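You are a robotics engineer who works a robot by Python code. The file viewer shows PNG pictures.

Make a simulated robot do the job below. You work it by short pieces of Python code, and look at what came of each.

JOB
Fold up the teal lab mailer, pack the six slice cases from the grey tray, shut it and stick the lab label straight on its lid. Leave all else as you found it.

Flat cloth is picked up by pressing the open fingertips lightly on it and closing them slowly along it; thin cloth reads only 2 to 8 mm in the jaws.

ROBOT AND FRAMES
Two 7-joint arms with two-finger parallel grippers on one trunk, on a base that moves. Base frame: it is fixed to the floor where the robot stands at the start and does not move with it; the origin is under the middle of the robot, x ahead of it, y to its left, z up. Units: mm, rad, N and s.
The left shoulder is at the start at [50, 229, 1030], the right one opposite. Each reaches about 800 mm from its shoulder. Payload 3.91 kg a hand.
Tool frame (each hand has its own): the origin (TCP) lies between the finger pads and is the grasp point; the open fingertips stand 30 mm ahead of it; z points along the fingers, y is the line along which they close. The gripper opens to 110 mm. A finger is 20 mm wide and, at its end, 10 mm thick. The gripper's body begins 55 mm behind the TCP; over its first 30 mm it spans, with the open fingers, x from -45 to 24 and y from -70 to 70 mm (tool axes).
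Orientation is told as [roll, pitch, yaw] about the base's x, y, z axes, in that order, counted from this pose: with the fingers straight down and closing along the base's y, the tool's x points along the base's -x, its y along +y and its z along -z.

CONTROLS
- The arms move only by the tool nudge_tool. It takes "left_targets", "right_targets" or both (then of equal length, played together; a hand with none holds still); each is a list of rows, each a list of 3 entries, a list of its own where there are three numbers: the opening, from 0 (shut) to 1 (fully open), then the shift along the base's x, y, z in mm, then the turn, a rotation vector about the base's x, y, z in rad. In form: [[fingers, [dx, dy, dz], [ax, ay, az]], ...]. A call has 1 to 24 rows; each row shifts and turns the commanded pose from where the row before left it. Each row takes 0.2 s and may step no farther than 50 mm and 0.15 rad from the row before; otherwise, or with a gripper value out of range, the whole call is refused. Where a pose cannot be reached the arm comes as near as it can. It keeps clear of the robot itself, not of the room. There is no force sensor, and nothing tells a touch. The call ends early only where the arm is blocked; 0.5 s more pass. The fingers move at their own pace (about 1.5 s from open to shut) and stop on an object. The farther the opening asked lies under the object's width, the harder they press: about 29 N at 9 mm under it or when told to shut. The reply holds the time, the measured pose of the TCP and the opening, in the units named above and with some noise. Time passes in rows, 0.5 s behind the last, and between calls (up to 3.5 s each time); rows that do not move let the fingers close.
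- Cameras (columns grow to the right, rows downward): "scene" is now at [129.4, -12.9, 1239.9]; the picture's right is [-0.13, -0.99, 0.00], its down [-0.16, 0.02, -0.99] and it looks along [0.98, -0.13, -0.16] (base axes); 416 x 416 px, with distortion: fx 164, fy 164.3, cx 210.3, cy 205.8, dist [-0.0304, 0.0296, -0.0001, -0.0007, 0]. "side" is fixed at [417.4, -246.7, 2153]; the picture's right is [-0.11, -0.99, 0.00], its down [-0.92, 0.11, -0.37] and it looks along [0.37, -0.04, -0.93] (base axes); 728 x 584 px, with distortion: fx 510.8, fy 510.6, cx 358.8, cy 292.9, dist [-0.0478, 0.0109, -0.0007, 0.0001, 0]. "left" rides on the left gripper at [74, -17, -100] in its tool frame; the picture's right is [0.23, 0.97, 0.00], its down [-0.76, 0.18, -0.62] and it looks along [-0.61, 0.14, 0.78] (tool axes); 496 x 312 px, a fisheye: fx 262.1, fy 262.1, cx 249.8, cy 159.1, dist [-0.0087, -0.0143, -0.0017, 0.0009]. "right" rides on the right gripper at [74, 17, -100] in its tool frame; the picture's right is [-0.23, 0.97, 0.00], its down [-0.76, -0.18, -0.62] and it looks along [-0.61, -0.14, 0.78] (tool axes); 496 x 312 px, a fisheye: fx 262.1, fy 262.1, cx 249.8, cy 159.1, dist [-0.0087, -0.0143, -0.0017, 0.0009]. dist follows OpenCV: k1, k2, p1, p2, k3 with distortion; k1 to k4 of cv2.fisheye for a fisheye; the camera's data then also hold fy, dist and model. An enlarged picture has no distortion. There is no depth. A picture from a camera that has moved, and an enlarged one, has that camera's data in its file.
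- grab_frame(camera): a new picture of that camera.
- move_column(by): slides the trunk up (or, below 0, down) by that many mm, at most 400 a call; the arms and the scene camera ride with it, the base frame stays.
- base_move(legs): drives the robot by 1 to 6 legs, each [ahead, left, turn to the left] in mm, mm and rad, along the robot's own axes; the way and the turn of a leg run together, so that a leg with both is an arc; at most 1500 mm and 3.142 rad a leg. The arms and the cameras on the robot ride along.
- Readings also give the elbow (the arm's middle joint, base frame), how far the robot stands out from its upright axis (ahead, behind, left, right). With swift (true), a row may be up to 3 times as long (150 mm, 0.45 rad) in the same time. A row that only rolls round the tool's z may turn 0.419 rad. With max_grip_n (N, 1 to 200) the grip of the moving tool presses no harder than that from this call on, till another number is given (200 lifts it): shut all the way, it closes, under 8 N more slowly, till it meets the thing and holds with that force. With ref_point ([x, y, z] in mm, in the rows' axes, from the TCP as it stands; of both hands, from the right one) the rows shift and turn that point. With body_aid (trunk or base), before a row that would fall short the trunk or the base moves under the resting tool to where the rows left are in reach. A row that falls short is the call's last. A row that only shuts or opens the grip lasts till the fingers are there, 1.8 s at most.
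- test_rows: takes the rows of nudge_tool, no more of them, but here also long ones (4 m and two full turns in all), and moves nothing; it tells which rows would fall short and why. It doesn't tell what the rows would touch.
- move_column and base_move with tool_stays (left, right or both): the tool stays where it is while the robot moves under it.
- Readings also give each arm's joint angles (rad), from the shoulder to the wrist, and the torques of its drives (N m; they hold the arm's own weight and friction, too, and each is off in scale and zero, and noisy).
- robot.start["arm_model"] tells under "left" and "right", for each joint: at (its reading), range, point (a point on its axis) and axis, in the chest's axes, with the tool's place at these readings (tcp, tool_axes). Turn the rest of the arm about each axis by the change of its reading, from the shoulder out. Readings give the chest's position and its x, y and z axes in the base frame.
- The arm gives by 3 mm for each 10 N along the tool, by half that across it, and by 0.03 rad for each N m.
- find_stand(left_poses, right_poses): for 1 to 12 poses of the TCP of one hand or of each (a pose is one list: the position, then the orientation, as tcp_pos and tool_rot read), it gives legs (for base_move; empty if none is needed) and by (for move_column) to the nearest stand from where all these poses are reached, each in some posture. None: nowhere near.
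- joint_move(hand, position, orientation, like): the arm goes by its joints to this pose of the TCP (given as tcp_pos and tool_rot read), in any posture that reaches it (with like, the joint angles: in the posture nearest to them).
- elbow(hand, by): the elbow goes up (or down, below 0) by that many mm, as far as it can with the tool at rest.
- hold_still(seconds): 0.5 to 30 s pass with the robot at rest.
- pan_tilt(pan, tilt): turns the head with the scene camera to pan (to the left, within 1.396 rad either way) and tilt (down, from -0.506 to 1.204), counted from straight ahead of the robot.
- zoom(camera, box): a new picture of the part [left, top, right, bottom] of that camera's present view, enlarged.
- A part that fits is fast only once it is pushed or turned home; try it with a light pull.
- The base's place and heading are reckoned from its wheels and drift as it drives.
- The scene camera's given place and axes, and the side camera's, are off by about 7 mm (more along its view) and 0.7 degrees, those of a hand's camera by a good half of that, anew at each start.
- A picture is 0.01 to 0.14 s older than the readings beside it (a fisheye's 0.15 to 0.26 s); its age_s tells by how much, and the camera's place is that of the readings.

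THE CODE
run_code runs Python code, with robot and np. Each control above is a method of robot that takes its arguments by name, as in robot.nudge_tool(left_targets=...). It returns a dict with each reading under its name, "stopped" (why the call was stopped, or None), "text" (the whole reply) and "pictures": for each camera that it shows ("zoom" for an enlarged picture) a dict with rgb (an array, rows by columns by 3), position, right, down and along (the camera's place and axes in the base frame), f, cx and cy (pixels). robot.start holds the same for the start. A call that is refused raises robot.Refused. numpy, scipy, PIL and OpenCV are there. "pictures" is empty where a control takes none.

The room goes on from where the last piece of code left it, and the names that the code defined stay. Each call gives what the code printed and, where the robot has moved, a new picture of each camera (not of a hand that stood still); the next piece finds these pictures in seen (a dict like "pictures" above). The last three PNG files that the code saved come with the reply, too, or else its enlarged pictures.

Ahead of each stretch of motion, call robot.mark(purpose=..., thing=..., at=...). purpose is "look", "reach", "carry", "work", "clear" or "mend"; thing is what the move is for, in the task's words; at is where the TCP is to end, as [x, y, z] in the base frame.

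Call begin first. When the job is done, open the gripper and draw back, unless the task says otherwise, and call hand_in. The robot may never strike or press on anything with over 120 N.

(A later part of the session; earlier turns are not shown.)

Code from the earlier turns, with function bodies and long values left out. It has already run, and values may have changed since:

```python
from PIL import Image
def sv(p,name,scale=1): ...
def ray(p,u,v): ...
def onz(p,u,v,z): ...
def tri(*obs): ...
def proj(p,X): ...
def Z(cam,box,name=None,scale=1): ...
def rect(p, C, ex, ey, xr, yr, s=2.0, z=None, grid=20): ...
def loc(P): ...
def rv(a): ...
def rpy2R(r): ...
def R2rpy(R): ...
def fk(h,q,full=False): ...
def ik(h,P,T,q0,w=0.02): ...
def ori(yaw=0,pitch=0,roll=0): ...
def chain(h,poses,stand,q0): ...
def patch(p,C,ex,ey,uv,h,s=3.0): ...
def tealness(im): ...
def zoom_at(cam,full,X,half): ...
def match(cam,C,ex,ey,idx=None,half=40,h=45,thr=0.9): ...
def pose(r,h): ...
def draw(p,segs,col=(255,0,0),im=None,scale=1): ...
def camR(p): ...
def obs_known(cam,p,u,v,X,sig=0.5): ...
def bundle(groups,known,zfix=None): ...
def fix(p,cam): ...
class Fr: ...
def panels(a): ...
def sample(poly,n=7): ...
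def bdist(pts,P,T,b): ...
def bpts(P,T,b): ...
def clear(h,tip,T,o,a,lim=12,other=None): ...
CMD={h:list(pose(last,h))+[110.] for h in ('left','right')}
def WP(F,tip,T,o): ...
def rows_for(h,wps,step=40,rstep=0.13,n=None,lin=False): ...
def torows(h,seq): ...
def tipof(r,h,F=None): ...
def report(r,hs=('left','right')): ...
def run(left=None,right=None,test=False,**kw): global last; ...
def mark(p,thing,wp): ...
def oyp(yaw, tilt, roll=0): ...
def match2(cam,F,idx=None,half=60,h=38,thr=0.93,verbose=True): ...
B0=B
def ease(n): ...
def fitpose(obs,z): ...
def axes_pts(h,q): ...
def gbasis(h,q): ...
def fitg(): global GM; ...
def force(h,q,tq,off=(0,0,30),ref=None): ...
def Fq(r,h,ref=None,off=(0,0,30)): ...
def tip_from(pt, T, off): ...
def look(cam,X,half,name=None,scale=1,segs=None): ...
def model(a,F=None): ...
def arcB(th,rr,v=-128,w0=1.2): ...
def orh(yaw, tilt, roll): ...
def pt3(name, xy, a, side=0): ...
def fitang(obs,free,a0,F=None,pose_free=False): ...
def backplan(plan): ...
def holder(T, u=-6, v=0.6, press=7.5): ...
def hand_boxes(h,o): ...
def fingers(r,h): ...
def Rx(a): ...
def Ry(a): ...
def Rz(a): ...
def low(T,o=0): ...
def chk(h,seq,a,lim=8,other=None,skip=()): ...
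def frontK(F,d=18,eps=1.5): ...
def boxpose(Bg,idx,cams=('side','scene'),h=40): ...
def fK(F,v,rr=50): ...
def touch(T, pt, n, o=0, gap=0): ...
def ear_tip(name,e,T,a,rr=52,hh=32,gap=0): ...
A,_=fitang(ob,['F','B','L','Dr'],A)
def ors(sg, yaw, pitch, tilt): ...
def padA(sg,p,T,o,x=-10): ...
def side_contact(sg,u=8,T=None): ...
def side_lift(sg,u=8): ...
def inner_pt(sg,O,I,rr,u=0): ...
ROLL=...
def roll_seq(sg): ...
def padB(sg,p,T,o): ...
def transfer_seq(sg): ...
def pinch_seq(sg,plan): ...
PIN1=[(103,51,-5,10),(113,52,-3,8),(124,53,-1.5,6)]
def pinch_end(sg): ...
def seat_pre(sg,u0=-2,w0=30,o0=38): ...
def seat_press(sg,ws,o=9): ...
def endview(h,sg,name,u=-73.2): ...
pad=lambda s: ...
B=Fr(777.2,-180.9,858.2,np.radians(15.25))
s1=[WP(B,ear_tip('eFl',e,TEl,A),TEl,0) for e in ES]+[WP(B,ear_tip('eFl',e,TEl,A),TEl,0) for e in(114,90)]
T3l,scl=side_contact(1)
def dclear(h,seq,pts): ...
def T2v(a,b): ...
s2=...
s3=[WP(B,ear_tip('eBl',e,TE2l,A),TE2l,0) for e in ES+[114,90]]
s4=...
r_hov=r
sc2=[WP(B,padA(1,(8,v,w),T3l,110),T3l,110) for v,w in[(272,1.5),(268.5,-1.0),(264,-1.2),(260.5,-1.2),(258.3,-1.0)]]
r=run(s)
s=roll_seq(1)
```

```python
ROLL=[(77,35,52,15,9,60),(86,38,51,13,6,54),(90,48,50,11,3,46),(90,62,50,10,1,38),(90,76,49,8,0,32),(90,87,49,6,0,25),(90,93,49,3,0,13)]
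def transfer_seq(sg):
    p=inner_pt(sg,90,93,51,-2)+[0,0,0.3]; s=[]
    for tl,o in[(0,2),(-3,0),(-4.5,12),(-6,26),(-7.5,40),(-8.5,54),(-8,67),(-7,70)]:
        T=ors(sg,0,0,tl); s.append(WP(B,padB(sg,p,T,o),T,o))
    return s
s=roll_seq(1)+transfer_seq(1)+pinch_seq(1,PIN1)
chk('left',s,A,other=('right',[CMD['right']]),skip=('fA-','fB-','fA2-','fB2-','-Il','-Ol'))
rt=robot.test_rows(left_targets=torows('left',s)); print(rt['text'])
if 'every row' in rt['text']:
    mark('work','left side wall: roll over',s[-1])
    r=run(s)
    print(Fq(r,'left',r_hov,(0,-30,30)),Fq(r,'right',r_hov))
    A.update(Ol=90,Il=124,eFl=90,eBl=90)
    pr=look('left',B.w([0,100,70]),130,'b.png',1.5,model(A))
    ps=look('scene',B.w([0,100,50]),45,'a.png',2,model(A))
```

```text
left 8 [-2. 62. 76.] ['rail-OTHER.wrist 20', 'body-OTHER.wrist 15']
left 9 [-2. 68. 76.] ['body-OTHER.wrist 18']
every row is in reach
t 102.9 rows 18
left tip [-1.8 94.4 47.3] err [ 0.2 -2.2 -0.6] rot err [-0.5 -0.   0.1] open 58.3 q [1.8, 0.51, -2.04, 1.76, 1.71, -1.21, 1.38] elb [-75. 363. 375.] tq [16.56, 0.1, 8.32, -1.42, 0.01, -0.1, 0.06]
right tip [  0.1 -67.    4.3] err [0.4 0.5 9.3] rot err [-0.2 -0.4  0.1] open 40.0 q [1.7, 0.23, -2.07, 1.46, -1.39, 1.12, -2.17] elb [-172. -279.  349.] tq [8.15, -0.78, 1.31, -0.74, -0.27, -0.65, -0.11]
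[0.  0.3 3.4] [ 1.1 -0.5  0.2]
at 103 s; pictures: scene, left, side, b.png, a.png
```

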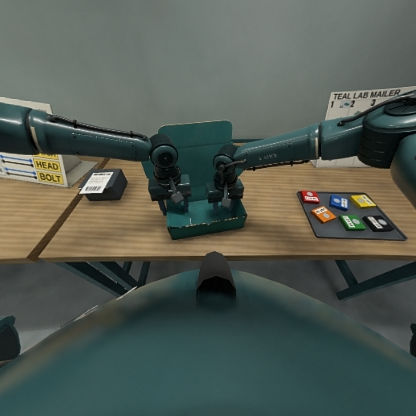

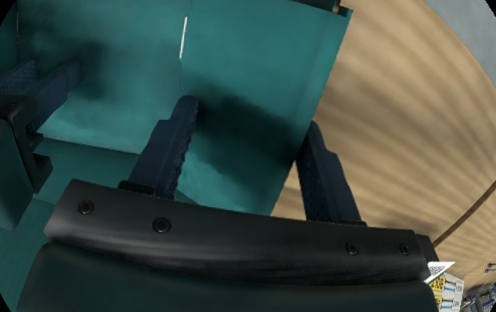

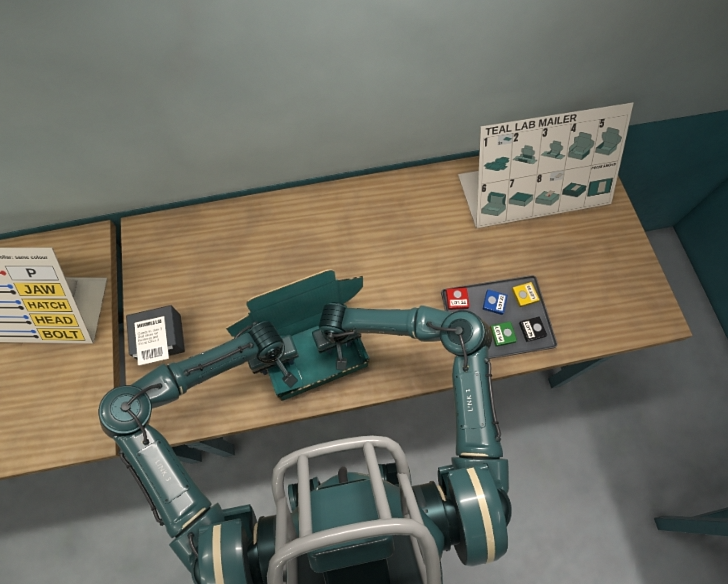

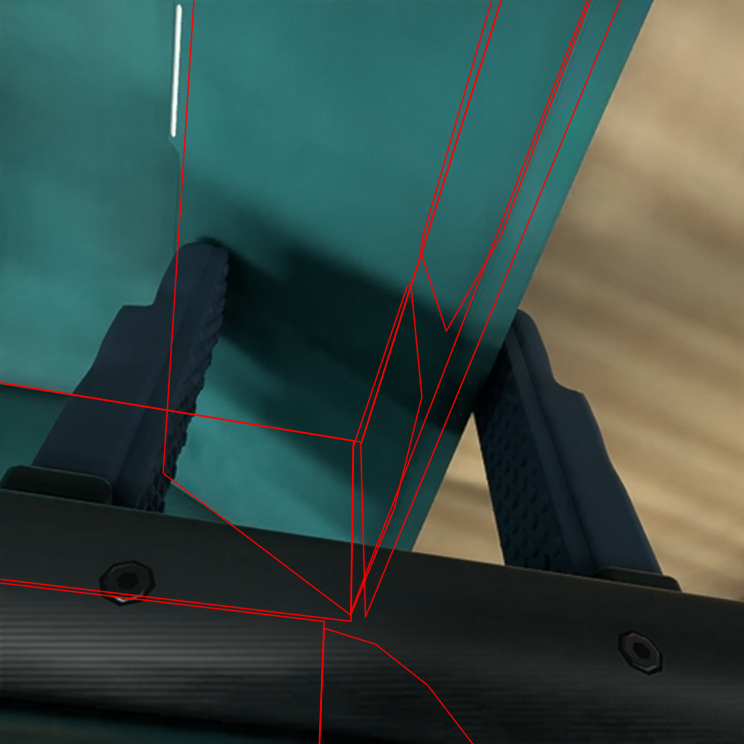

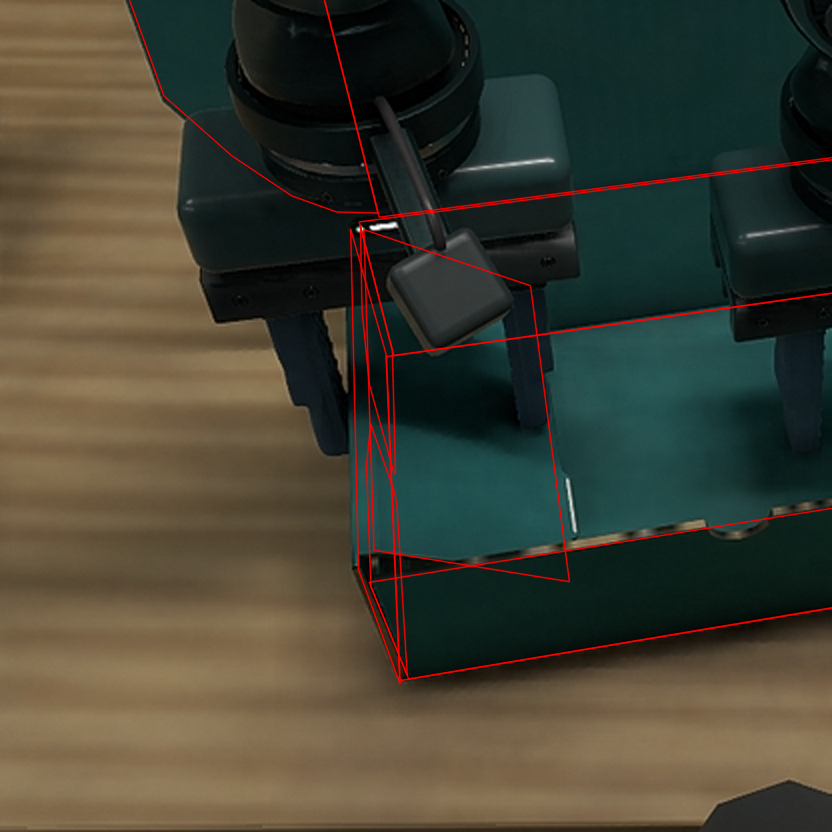

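```python
s=[]
for (I,rr,gap),k in zip([(135,53,4),(146,53,2.5),(156,53,1.5),(165,53,0.5),(173,53,0),(178,53,0)],[0.18,0.37,0.56,0.75,0.9,1.0]):
    T=ors(1,0,36*k,-2*k); p=inner_pt(1,90,I,rr,-2+37*k); o=max(11,(119.6+gap)-p[1]); p[2]+=10*np.sin(np.radians(36*k))
    s.append(WP(B,padB(1,p,T,o)+[0,0.4,0],T,o))
def seat_press(sg,ws,o=9,v=114.2): T=ors(sg,0,36,-2); return [WP(B,(35,sg*v,w),T,o) for w in ws]
s+=seat_press(1,[24,20,15,10,6,4,4],v=114.8)
print([(round(x[2]),B.l(x[0]+30*x[1][:,2]).round().tolist()) for x in s])
chk('left',s[:8],dict(A,Il=180),other=('right',[CMD['right']]),skip=('fA','fB'),lim=10)
rt=robot.test_rows(left_targets=torows('left',s)); print(rt['text'])
if 'every row' in rt['text']:
    mark('work','left side wall: lock the tabs',s[-1])
    r=run(s)
    print(Fq(r,'left',r_hov,(23,0,-55)),Fq(r,'right',r_hov))
    A.update(Il=180)
    ev=endview('left',1,'a.png')
    ps=look('scene',B.w([0,100,30]),35,'b.png',2)
```

```text
[(50, [5.0, 99.0, 40.0]), (41, [12.0, 102.0, 34.0]), (32, [19.0, 105.0, 30.0]), (23, [26.0, 109.0, 27.0]), (16, [31.0, 112.0, 26.0]), (11, [35.0, 114.0, 26.0]), (9, [35.0, 115.0, 24.0]), (9, [35.0, 115.0, 20.0]), (9, [35.0, 115.0, 15.0]), (9, [35.0, 115.0, 10.0]), (9, [35.0, 115.0, 6.0]), (9, [35.0, 115.0, 4.0]), (9, [35.0, 115.0, 4.0])]
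left 5 [ 35. 114.  26.] ['rail-eFl 10', 'rail-Ol 8', 'rail-Il 8']
left 6 [ 35. 115.  24.] ['rail-eFl 8', 'rail-Ol 6', 'rail-Il 6']
left 7 [ 35. 115.  20.] ['rail-eFl 4', 'rail-Ol 3', 'rail-Il 3', 'cam-F 9']
every row is in reach
t 105.6 rows 13
left tip [ 31.3 111.7  20.2] err [-3.7 -3.1 16.2] rot err [-1.5  0.4 -0.9] open 12.7 q [1.72, 0.55, -2.17, 2.06, 0.78, -1.23, 1.97] elb [-76. 372. 346.] tq [-1.78, -1.3, -1.68, -2.46, 0.87, 1.25, 0.04]
right tip [ -0.2 -65.9   4.1] err [0.1 1.7 9.1] rot err [-0.1 -1.  -0.2] open 40.0 q [1.7, 0.23, -2.07, 1.46, -1.39, 1.12, -2.17] elb [-171. -278.  347.] tq [8.44, -0.73, 1.86, 1.28, 0.59, -0.03, -0.17]
[-9.3  5.2 50.8] [ 6.4  0.5 -4. ]
at 106 s; pictures: scene, left, side, a.png, b.png
```

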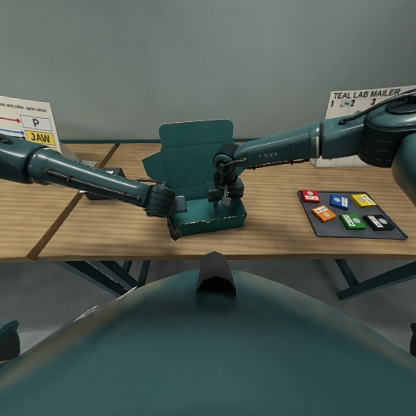

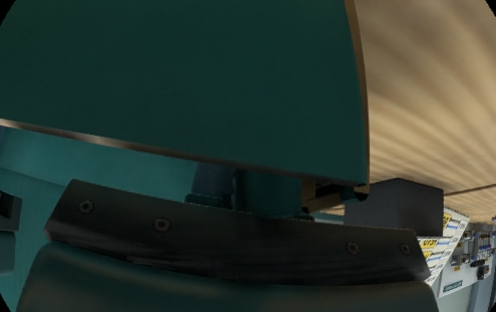

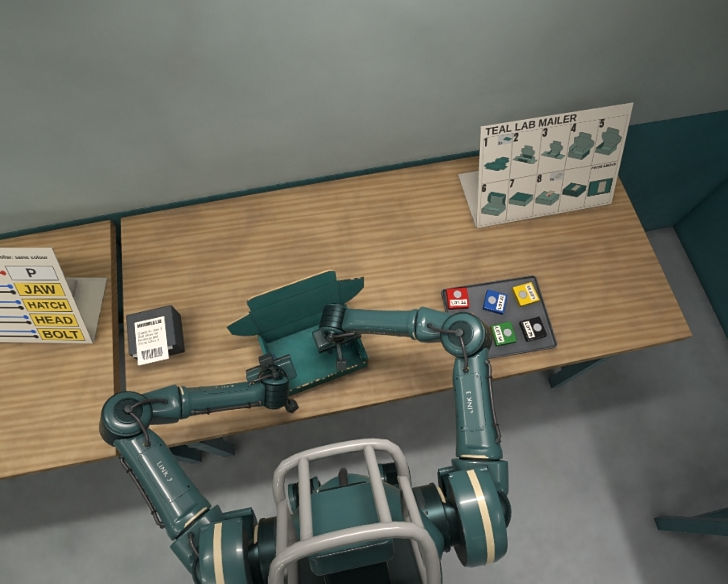

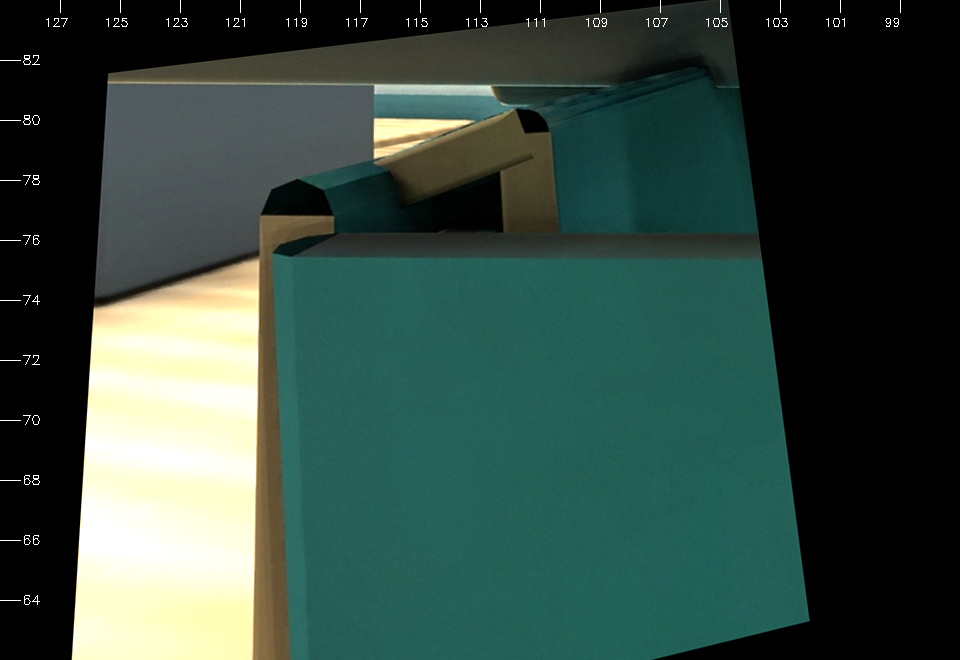

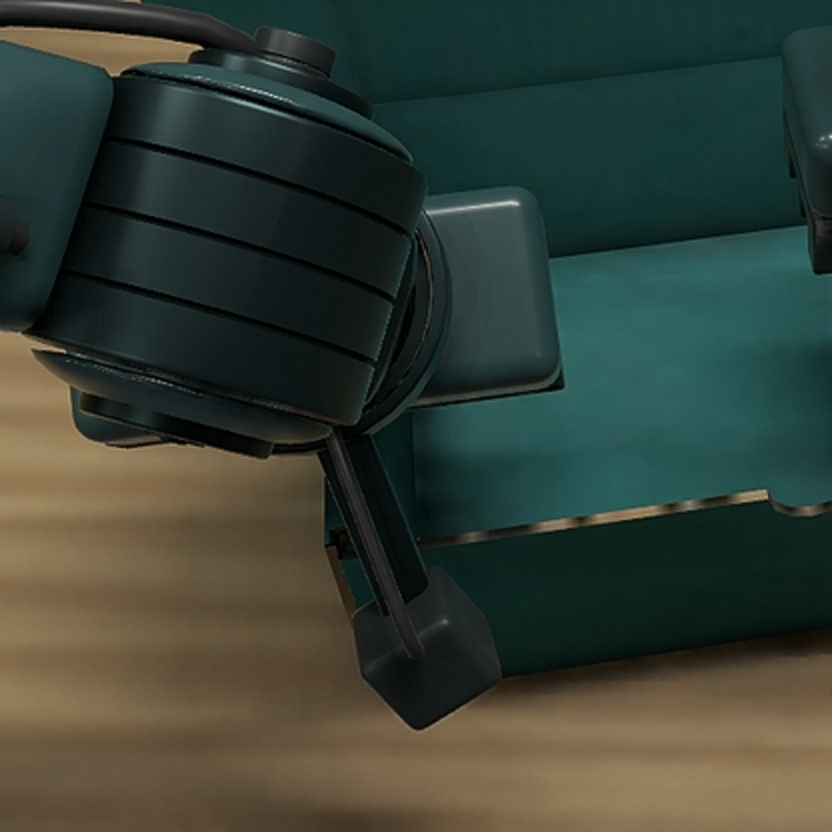

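```python
pd=look('side',B.w([0,0,60]),85,'a.png',1.5,model(A))
ps=look('scene',B.w([0,0,60]),60,'b.png',2,model(A))
```

```text
at 106 s; pictures: a.png, b.png
```

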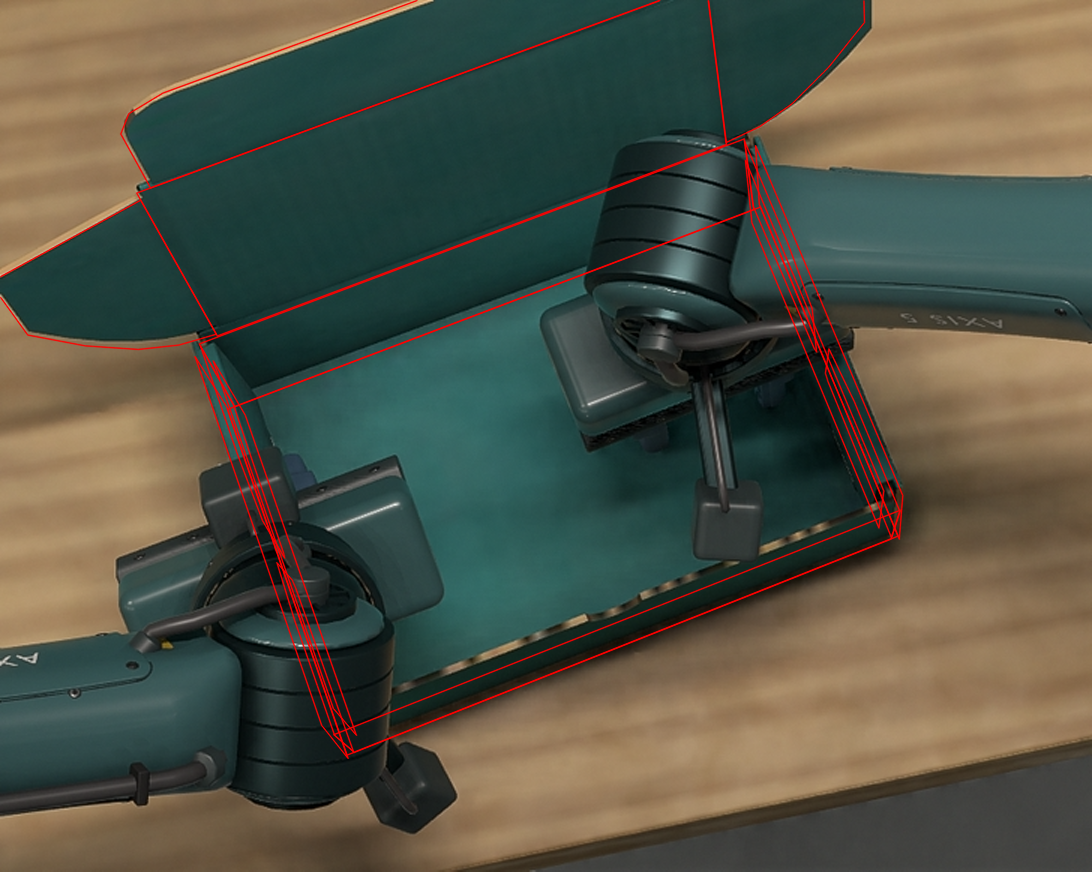

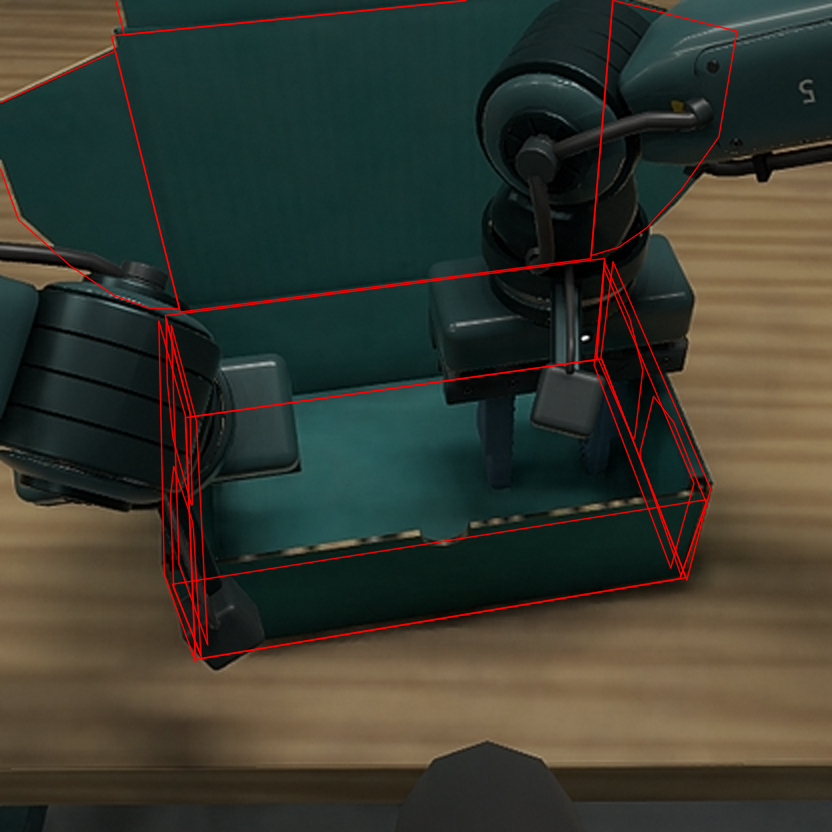

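```python
B=B.moved(2.85,-1.4,np.radians(-0.83)); A.update(F=88,B=87,L=1)
T=ors(1,0,36,-2)
s=[WP(B,(32,114.6,w),T,o) for w,o in[(14,11),(23,11),(26,6),(26,0),(26,0),(24,8),(20,8.5),(16,8.5),(12,8.5),(10,8.5),(10,8.5)]]
mark('mend','left side wall: seat the tabs',s[-1])
r=run(s)
print(Fq(r,'left',r_hov,(23,0,-55)),Fq(r,'right',r_hov))
ev=endview('left',1,'a.png')
```

```text
t 108.1 rows 11
left tip [ 31.7 114.8  19.5] err [-0.3  0.2  9.5] rot err [-1.   0.6 -0.7] open 9.9 q [1.71, 0.55, -2.16, 2.06, 0.78, -1.24, 1.95] elb [-85. 374. 344.] tq [6.61, -2.46, 3.71, -0.34, 0.43, 1.01, 0.09]
right tip [ -1.3 -65.9   5.2] err [ 0.9  0.3 10.2] rot err [-0.2 -0.8 -0.3] open 39.6 q [1.7, 0.23, -2.07, 1.46, -1.39, 1.12, -2.17] elb [-171. -281.  345.] tq [8.12, -1.75, 2.05, 1.31, 0.54, -0.45, -0.24]
[-2.6  6.3 26.2] [ 5.5 -1.3 -2.5]
at 108 s; pictures: scene, left, side, a.png
```

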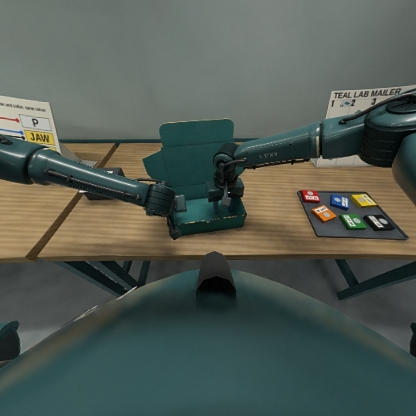

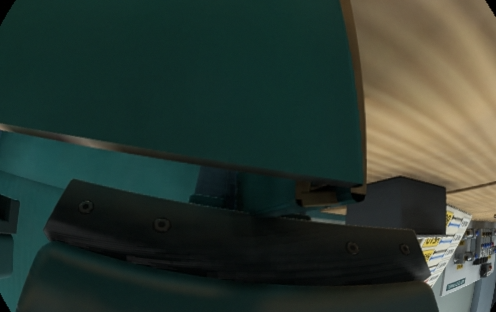

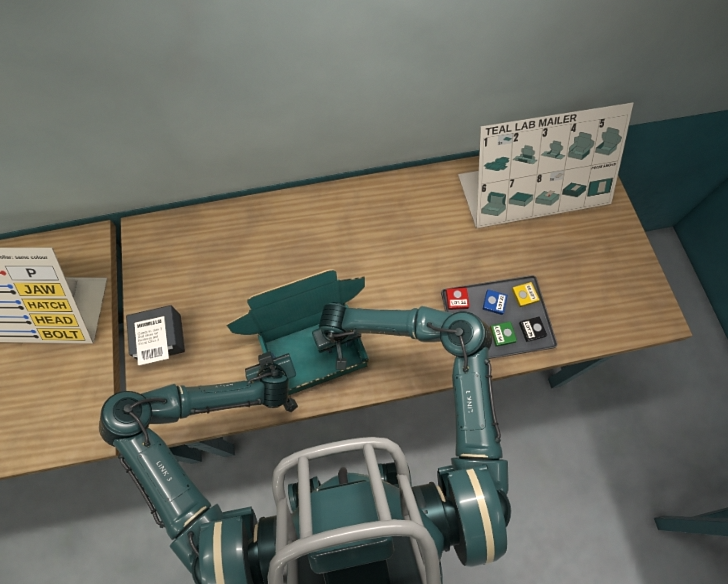

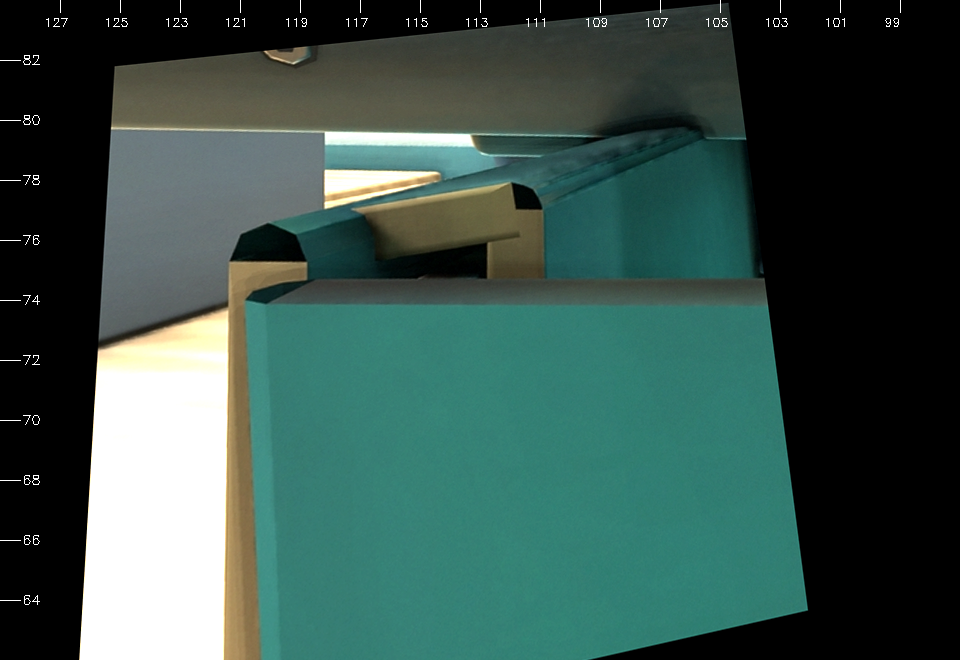

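```python
s=[WP(B,(32,114.6,w),T,o) for w,o in[(8,10),(8,20),(11,32),(18,36),(28,36)]]
mark('clear','left side wall',s[-1])
r=run(s)
print(Fq(r,'left',r_hov),Fq(r,'right',r_hov))
ev=endview('left',1,'a.png')
pr=look('right',B.w([0,105,20]),60,'b.png',1.5)
```

```text
t 109.7 rows 5
left tip [ 30.6 114.3  26.8] err [-1.4 -0.3 -1.2] rot err [-0.1 -0.   0.1] open 36.1 q [1.72, 0.54, -2.15, 2.06, 0.79, -1.27, 1.96] elb [-80. 370. 353.] tq [17.23, 0.29, 8.29, -0.49, -0.43, -0.34, 0.13]
right tip [ -1.5 -65.9   5.1] err [ 0.8  0.3 10.1] rot err [-0.1 -0.4 -0.3] open 39.6 q [1.7, 0.22, -2.07, 1.46, -1.39, 1.12, -2.17] elb [-171. -279.  350.] tq [8.0, -0.89, 1.7, 0.53, 0.1, -0.63, -0.22]
[ 0.3 -0.2 -1. ] [ 3.1 -1.1 -0.7]
out of view right
at 110 s; pictures: scene, left, side, a.png
```

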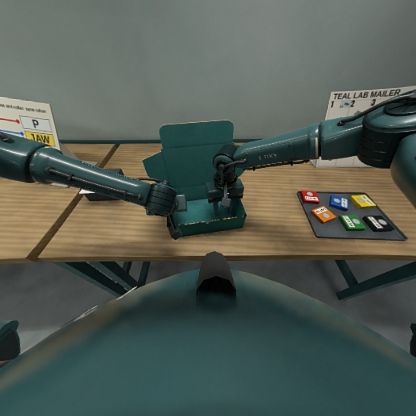

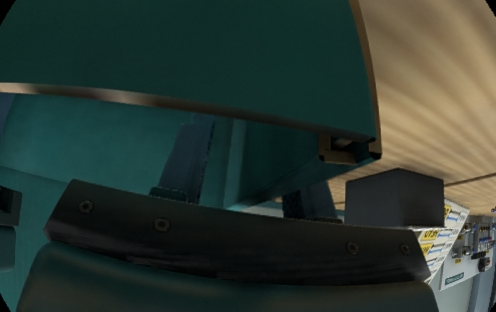

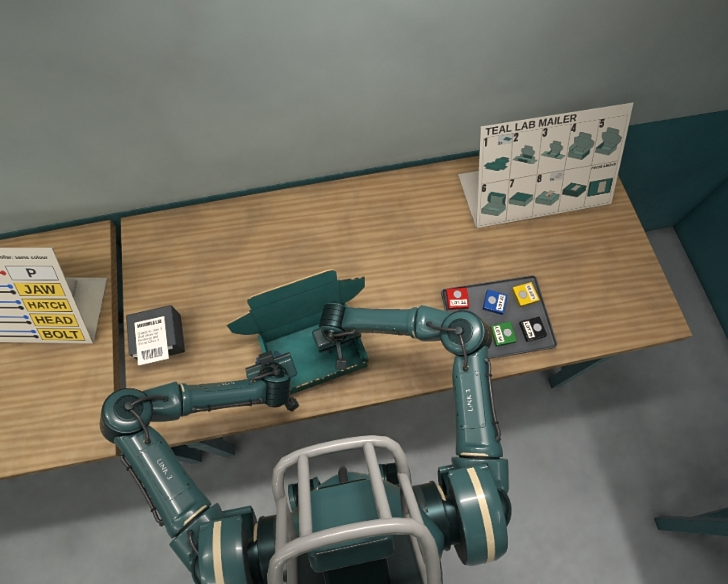

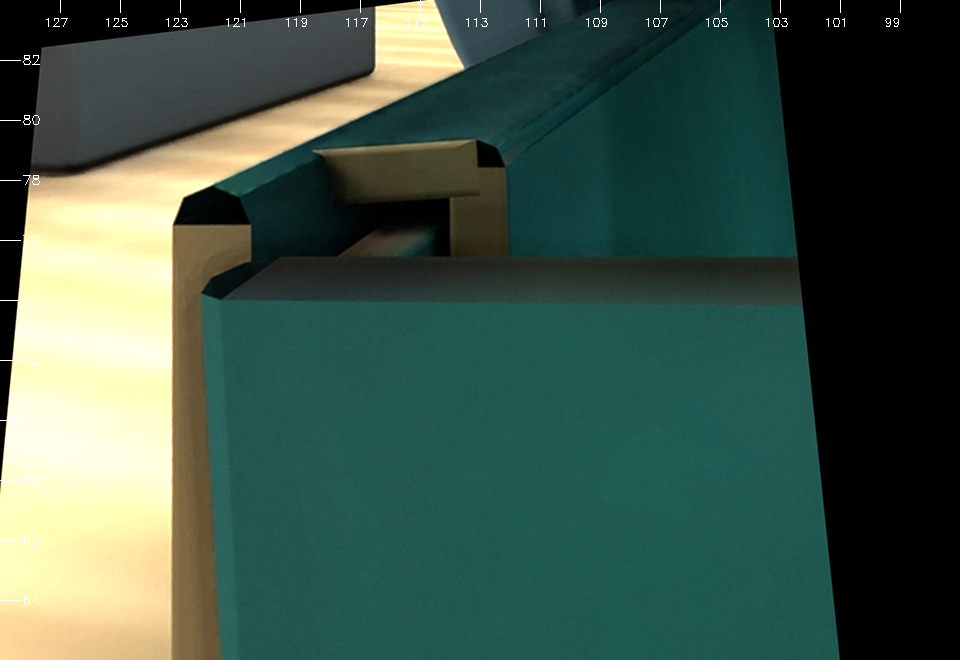

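```python
Xt=B0.w([-65,-500,15])
t1=look('side',Xt,68); t2=look('scene',Xt,62)
TB=Fr(B0.o[0],B0.o[1],858.2,np.radians(4.75))
def plan_view(p,F,xr,yr,w,s=3.0,grid=20): return rect(p,F.w([0,0,w]),F.R[:,0],F.R[:,1],xr,yr,s,grid=grid)
a=plan_view(t1,TB,(-200,70),(-660,-350),17.5); b=plan_view(t2,TB,(-200,70),(-660,-350),17.5)
Image.fromarray(a).save('a.png'); Image.fromarray(b).save('b.png')
```

```text
at 110 s; pictures: a.png, b.png
```

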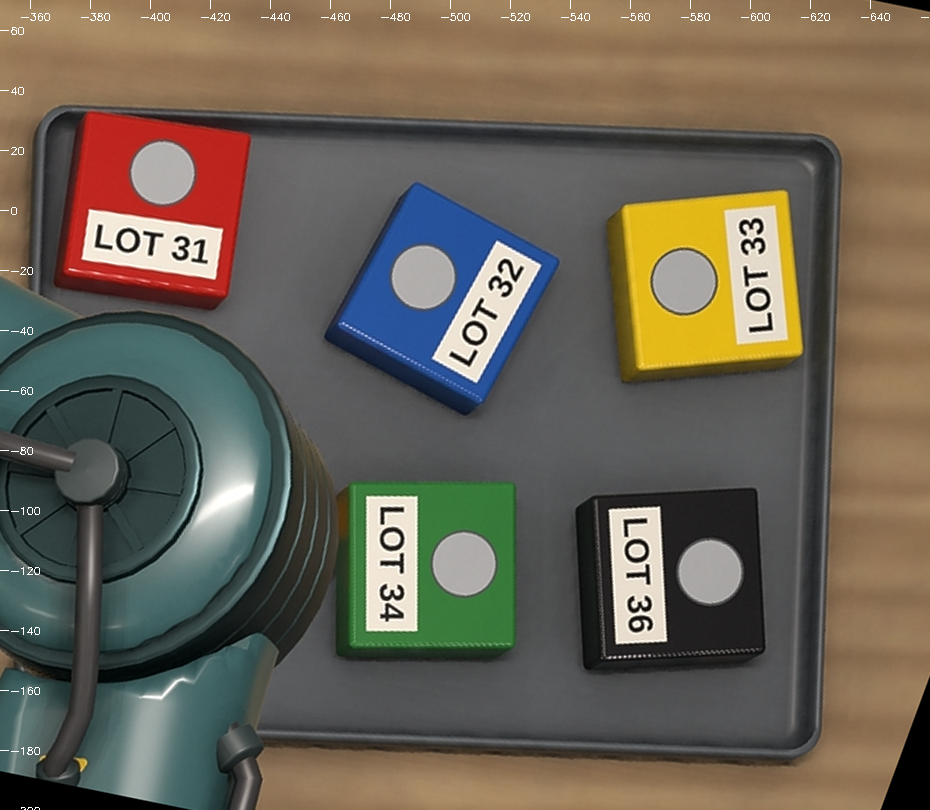

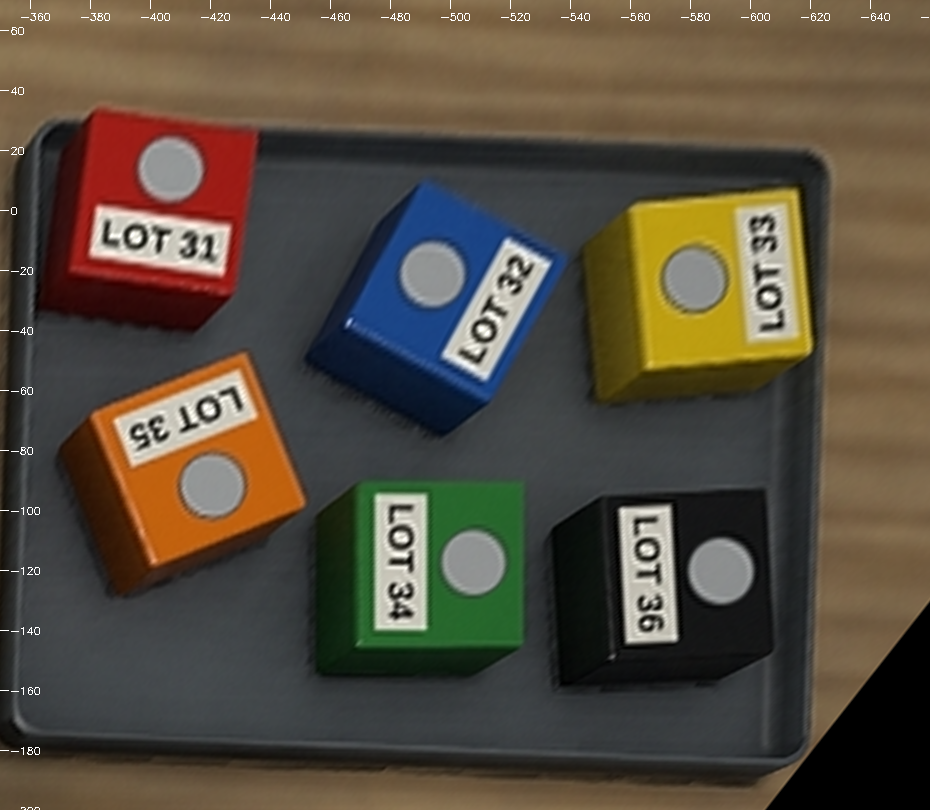

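```python
ps=robot.grab_frame(camera='side'); pc=robot.grab_frame(camera='scene')
print(ps.keys())
sv(ps['pictures']['side'],'side.png',1.5); sv(pc['pictures']['scene'],'scene.png',2)
print(pc['text'])
```

```text
dict_keys(['stopped', 'text', 'taken', 'pictures'])
taken
at 110 s; pictures: side.png, scene.png
```

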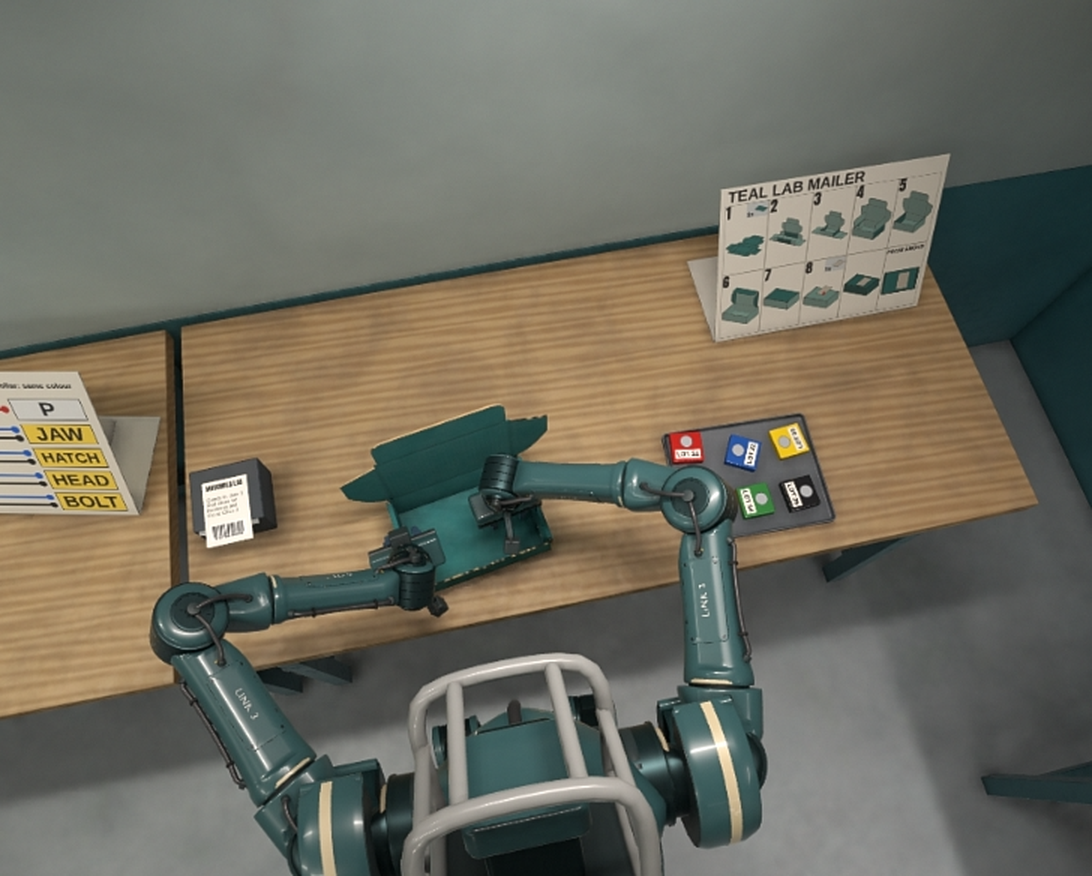

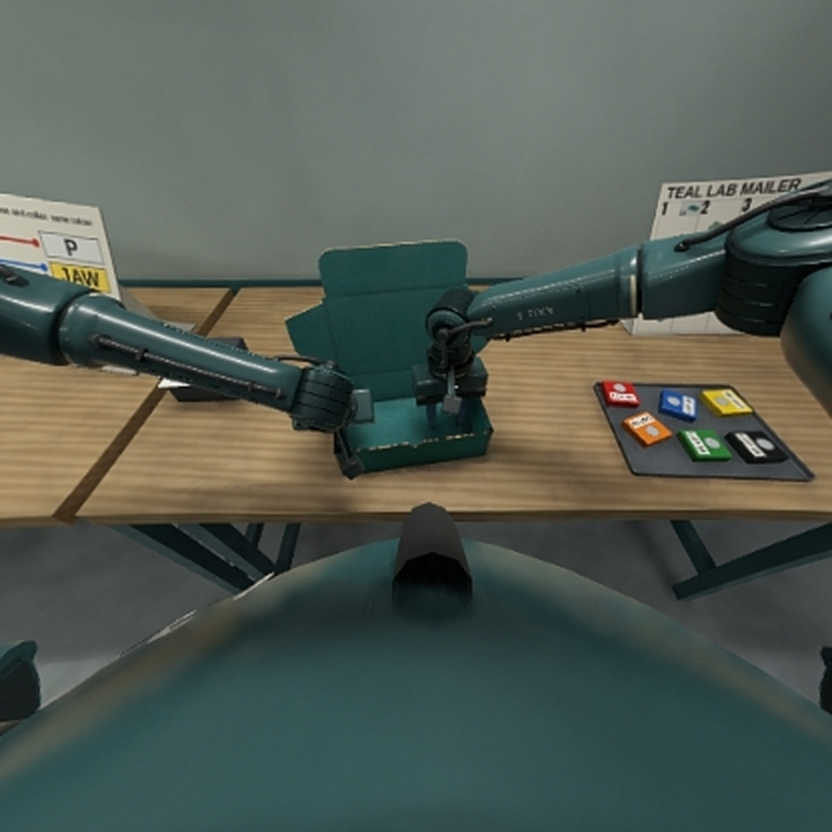

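```python
p=Z('side',[470,95,640,235],'card.png',1.6)
p1=look('side',TB.w([-70,-495,20]),190)
p2=look('scene',TB.w([-70,-495,20]),190)
im1=plan_view(p1,TB,(-200,60),(-650,-340),20.5,3.0); im2=plan_view(p2,TB,(-200,60),(-650,-340),20.5,3.0)
print(type(im1))
Image.fromarray(np.array(im1)).save('tray_side.png'); Image.fromarray(np.array(im2)).save('tray_scene.png')
```

```text
<class 'numpy.ndarray'>
at 110 s; pictures: card.png, tray_side.png, tray_scene.png
```

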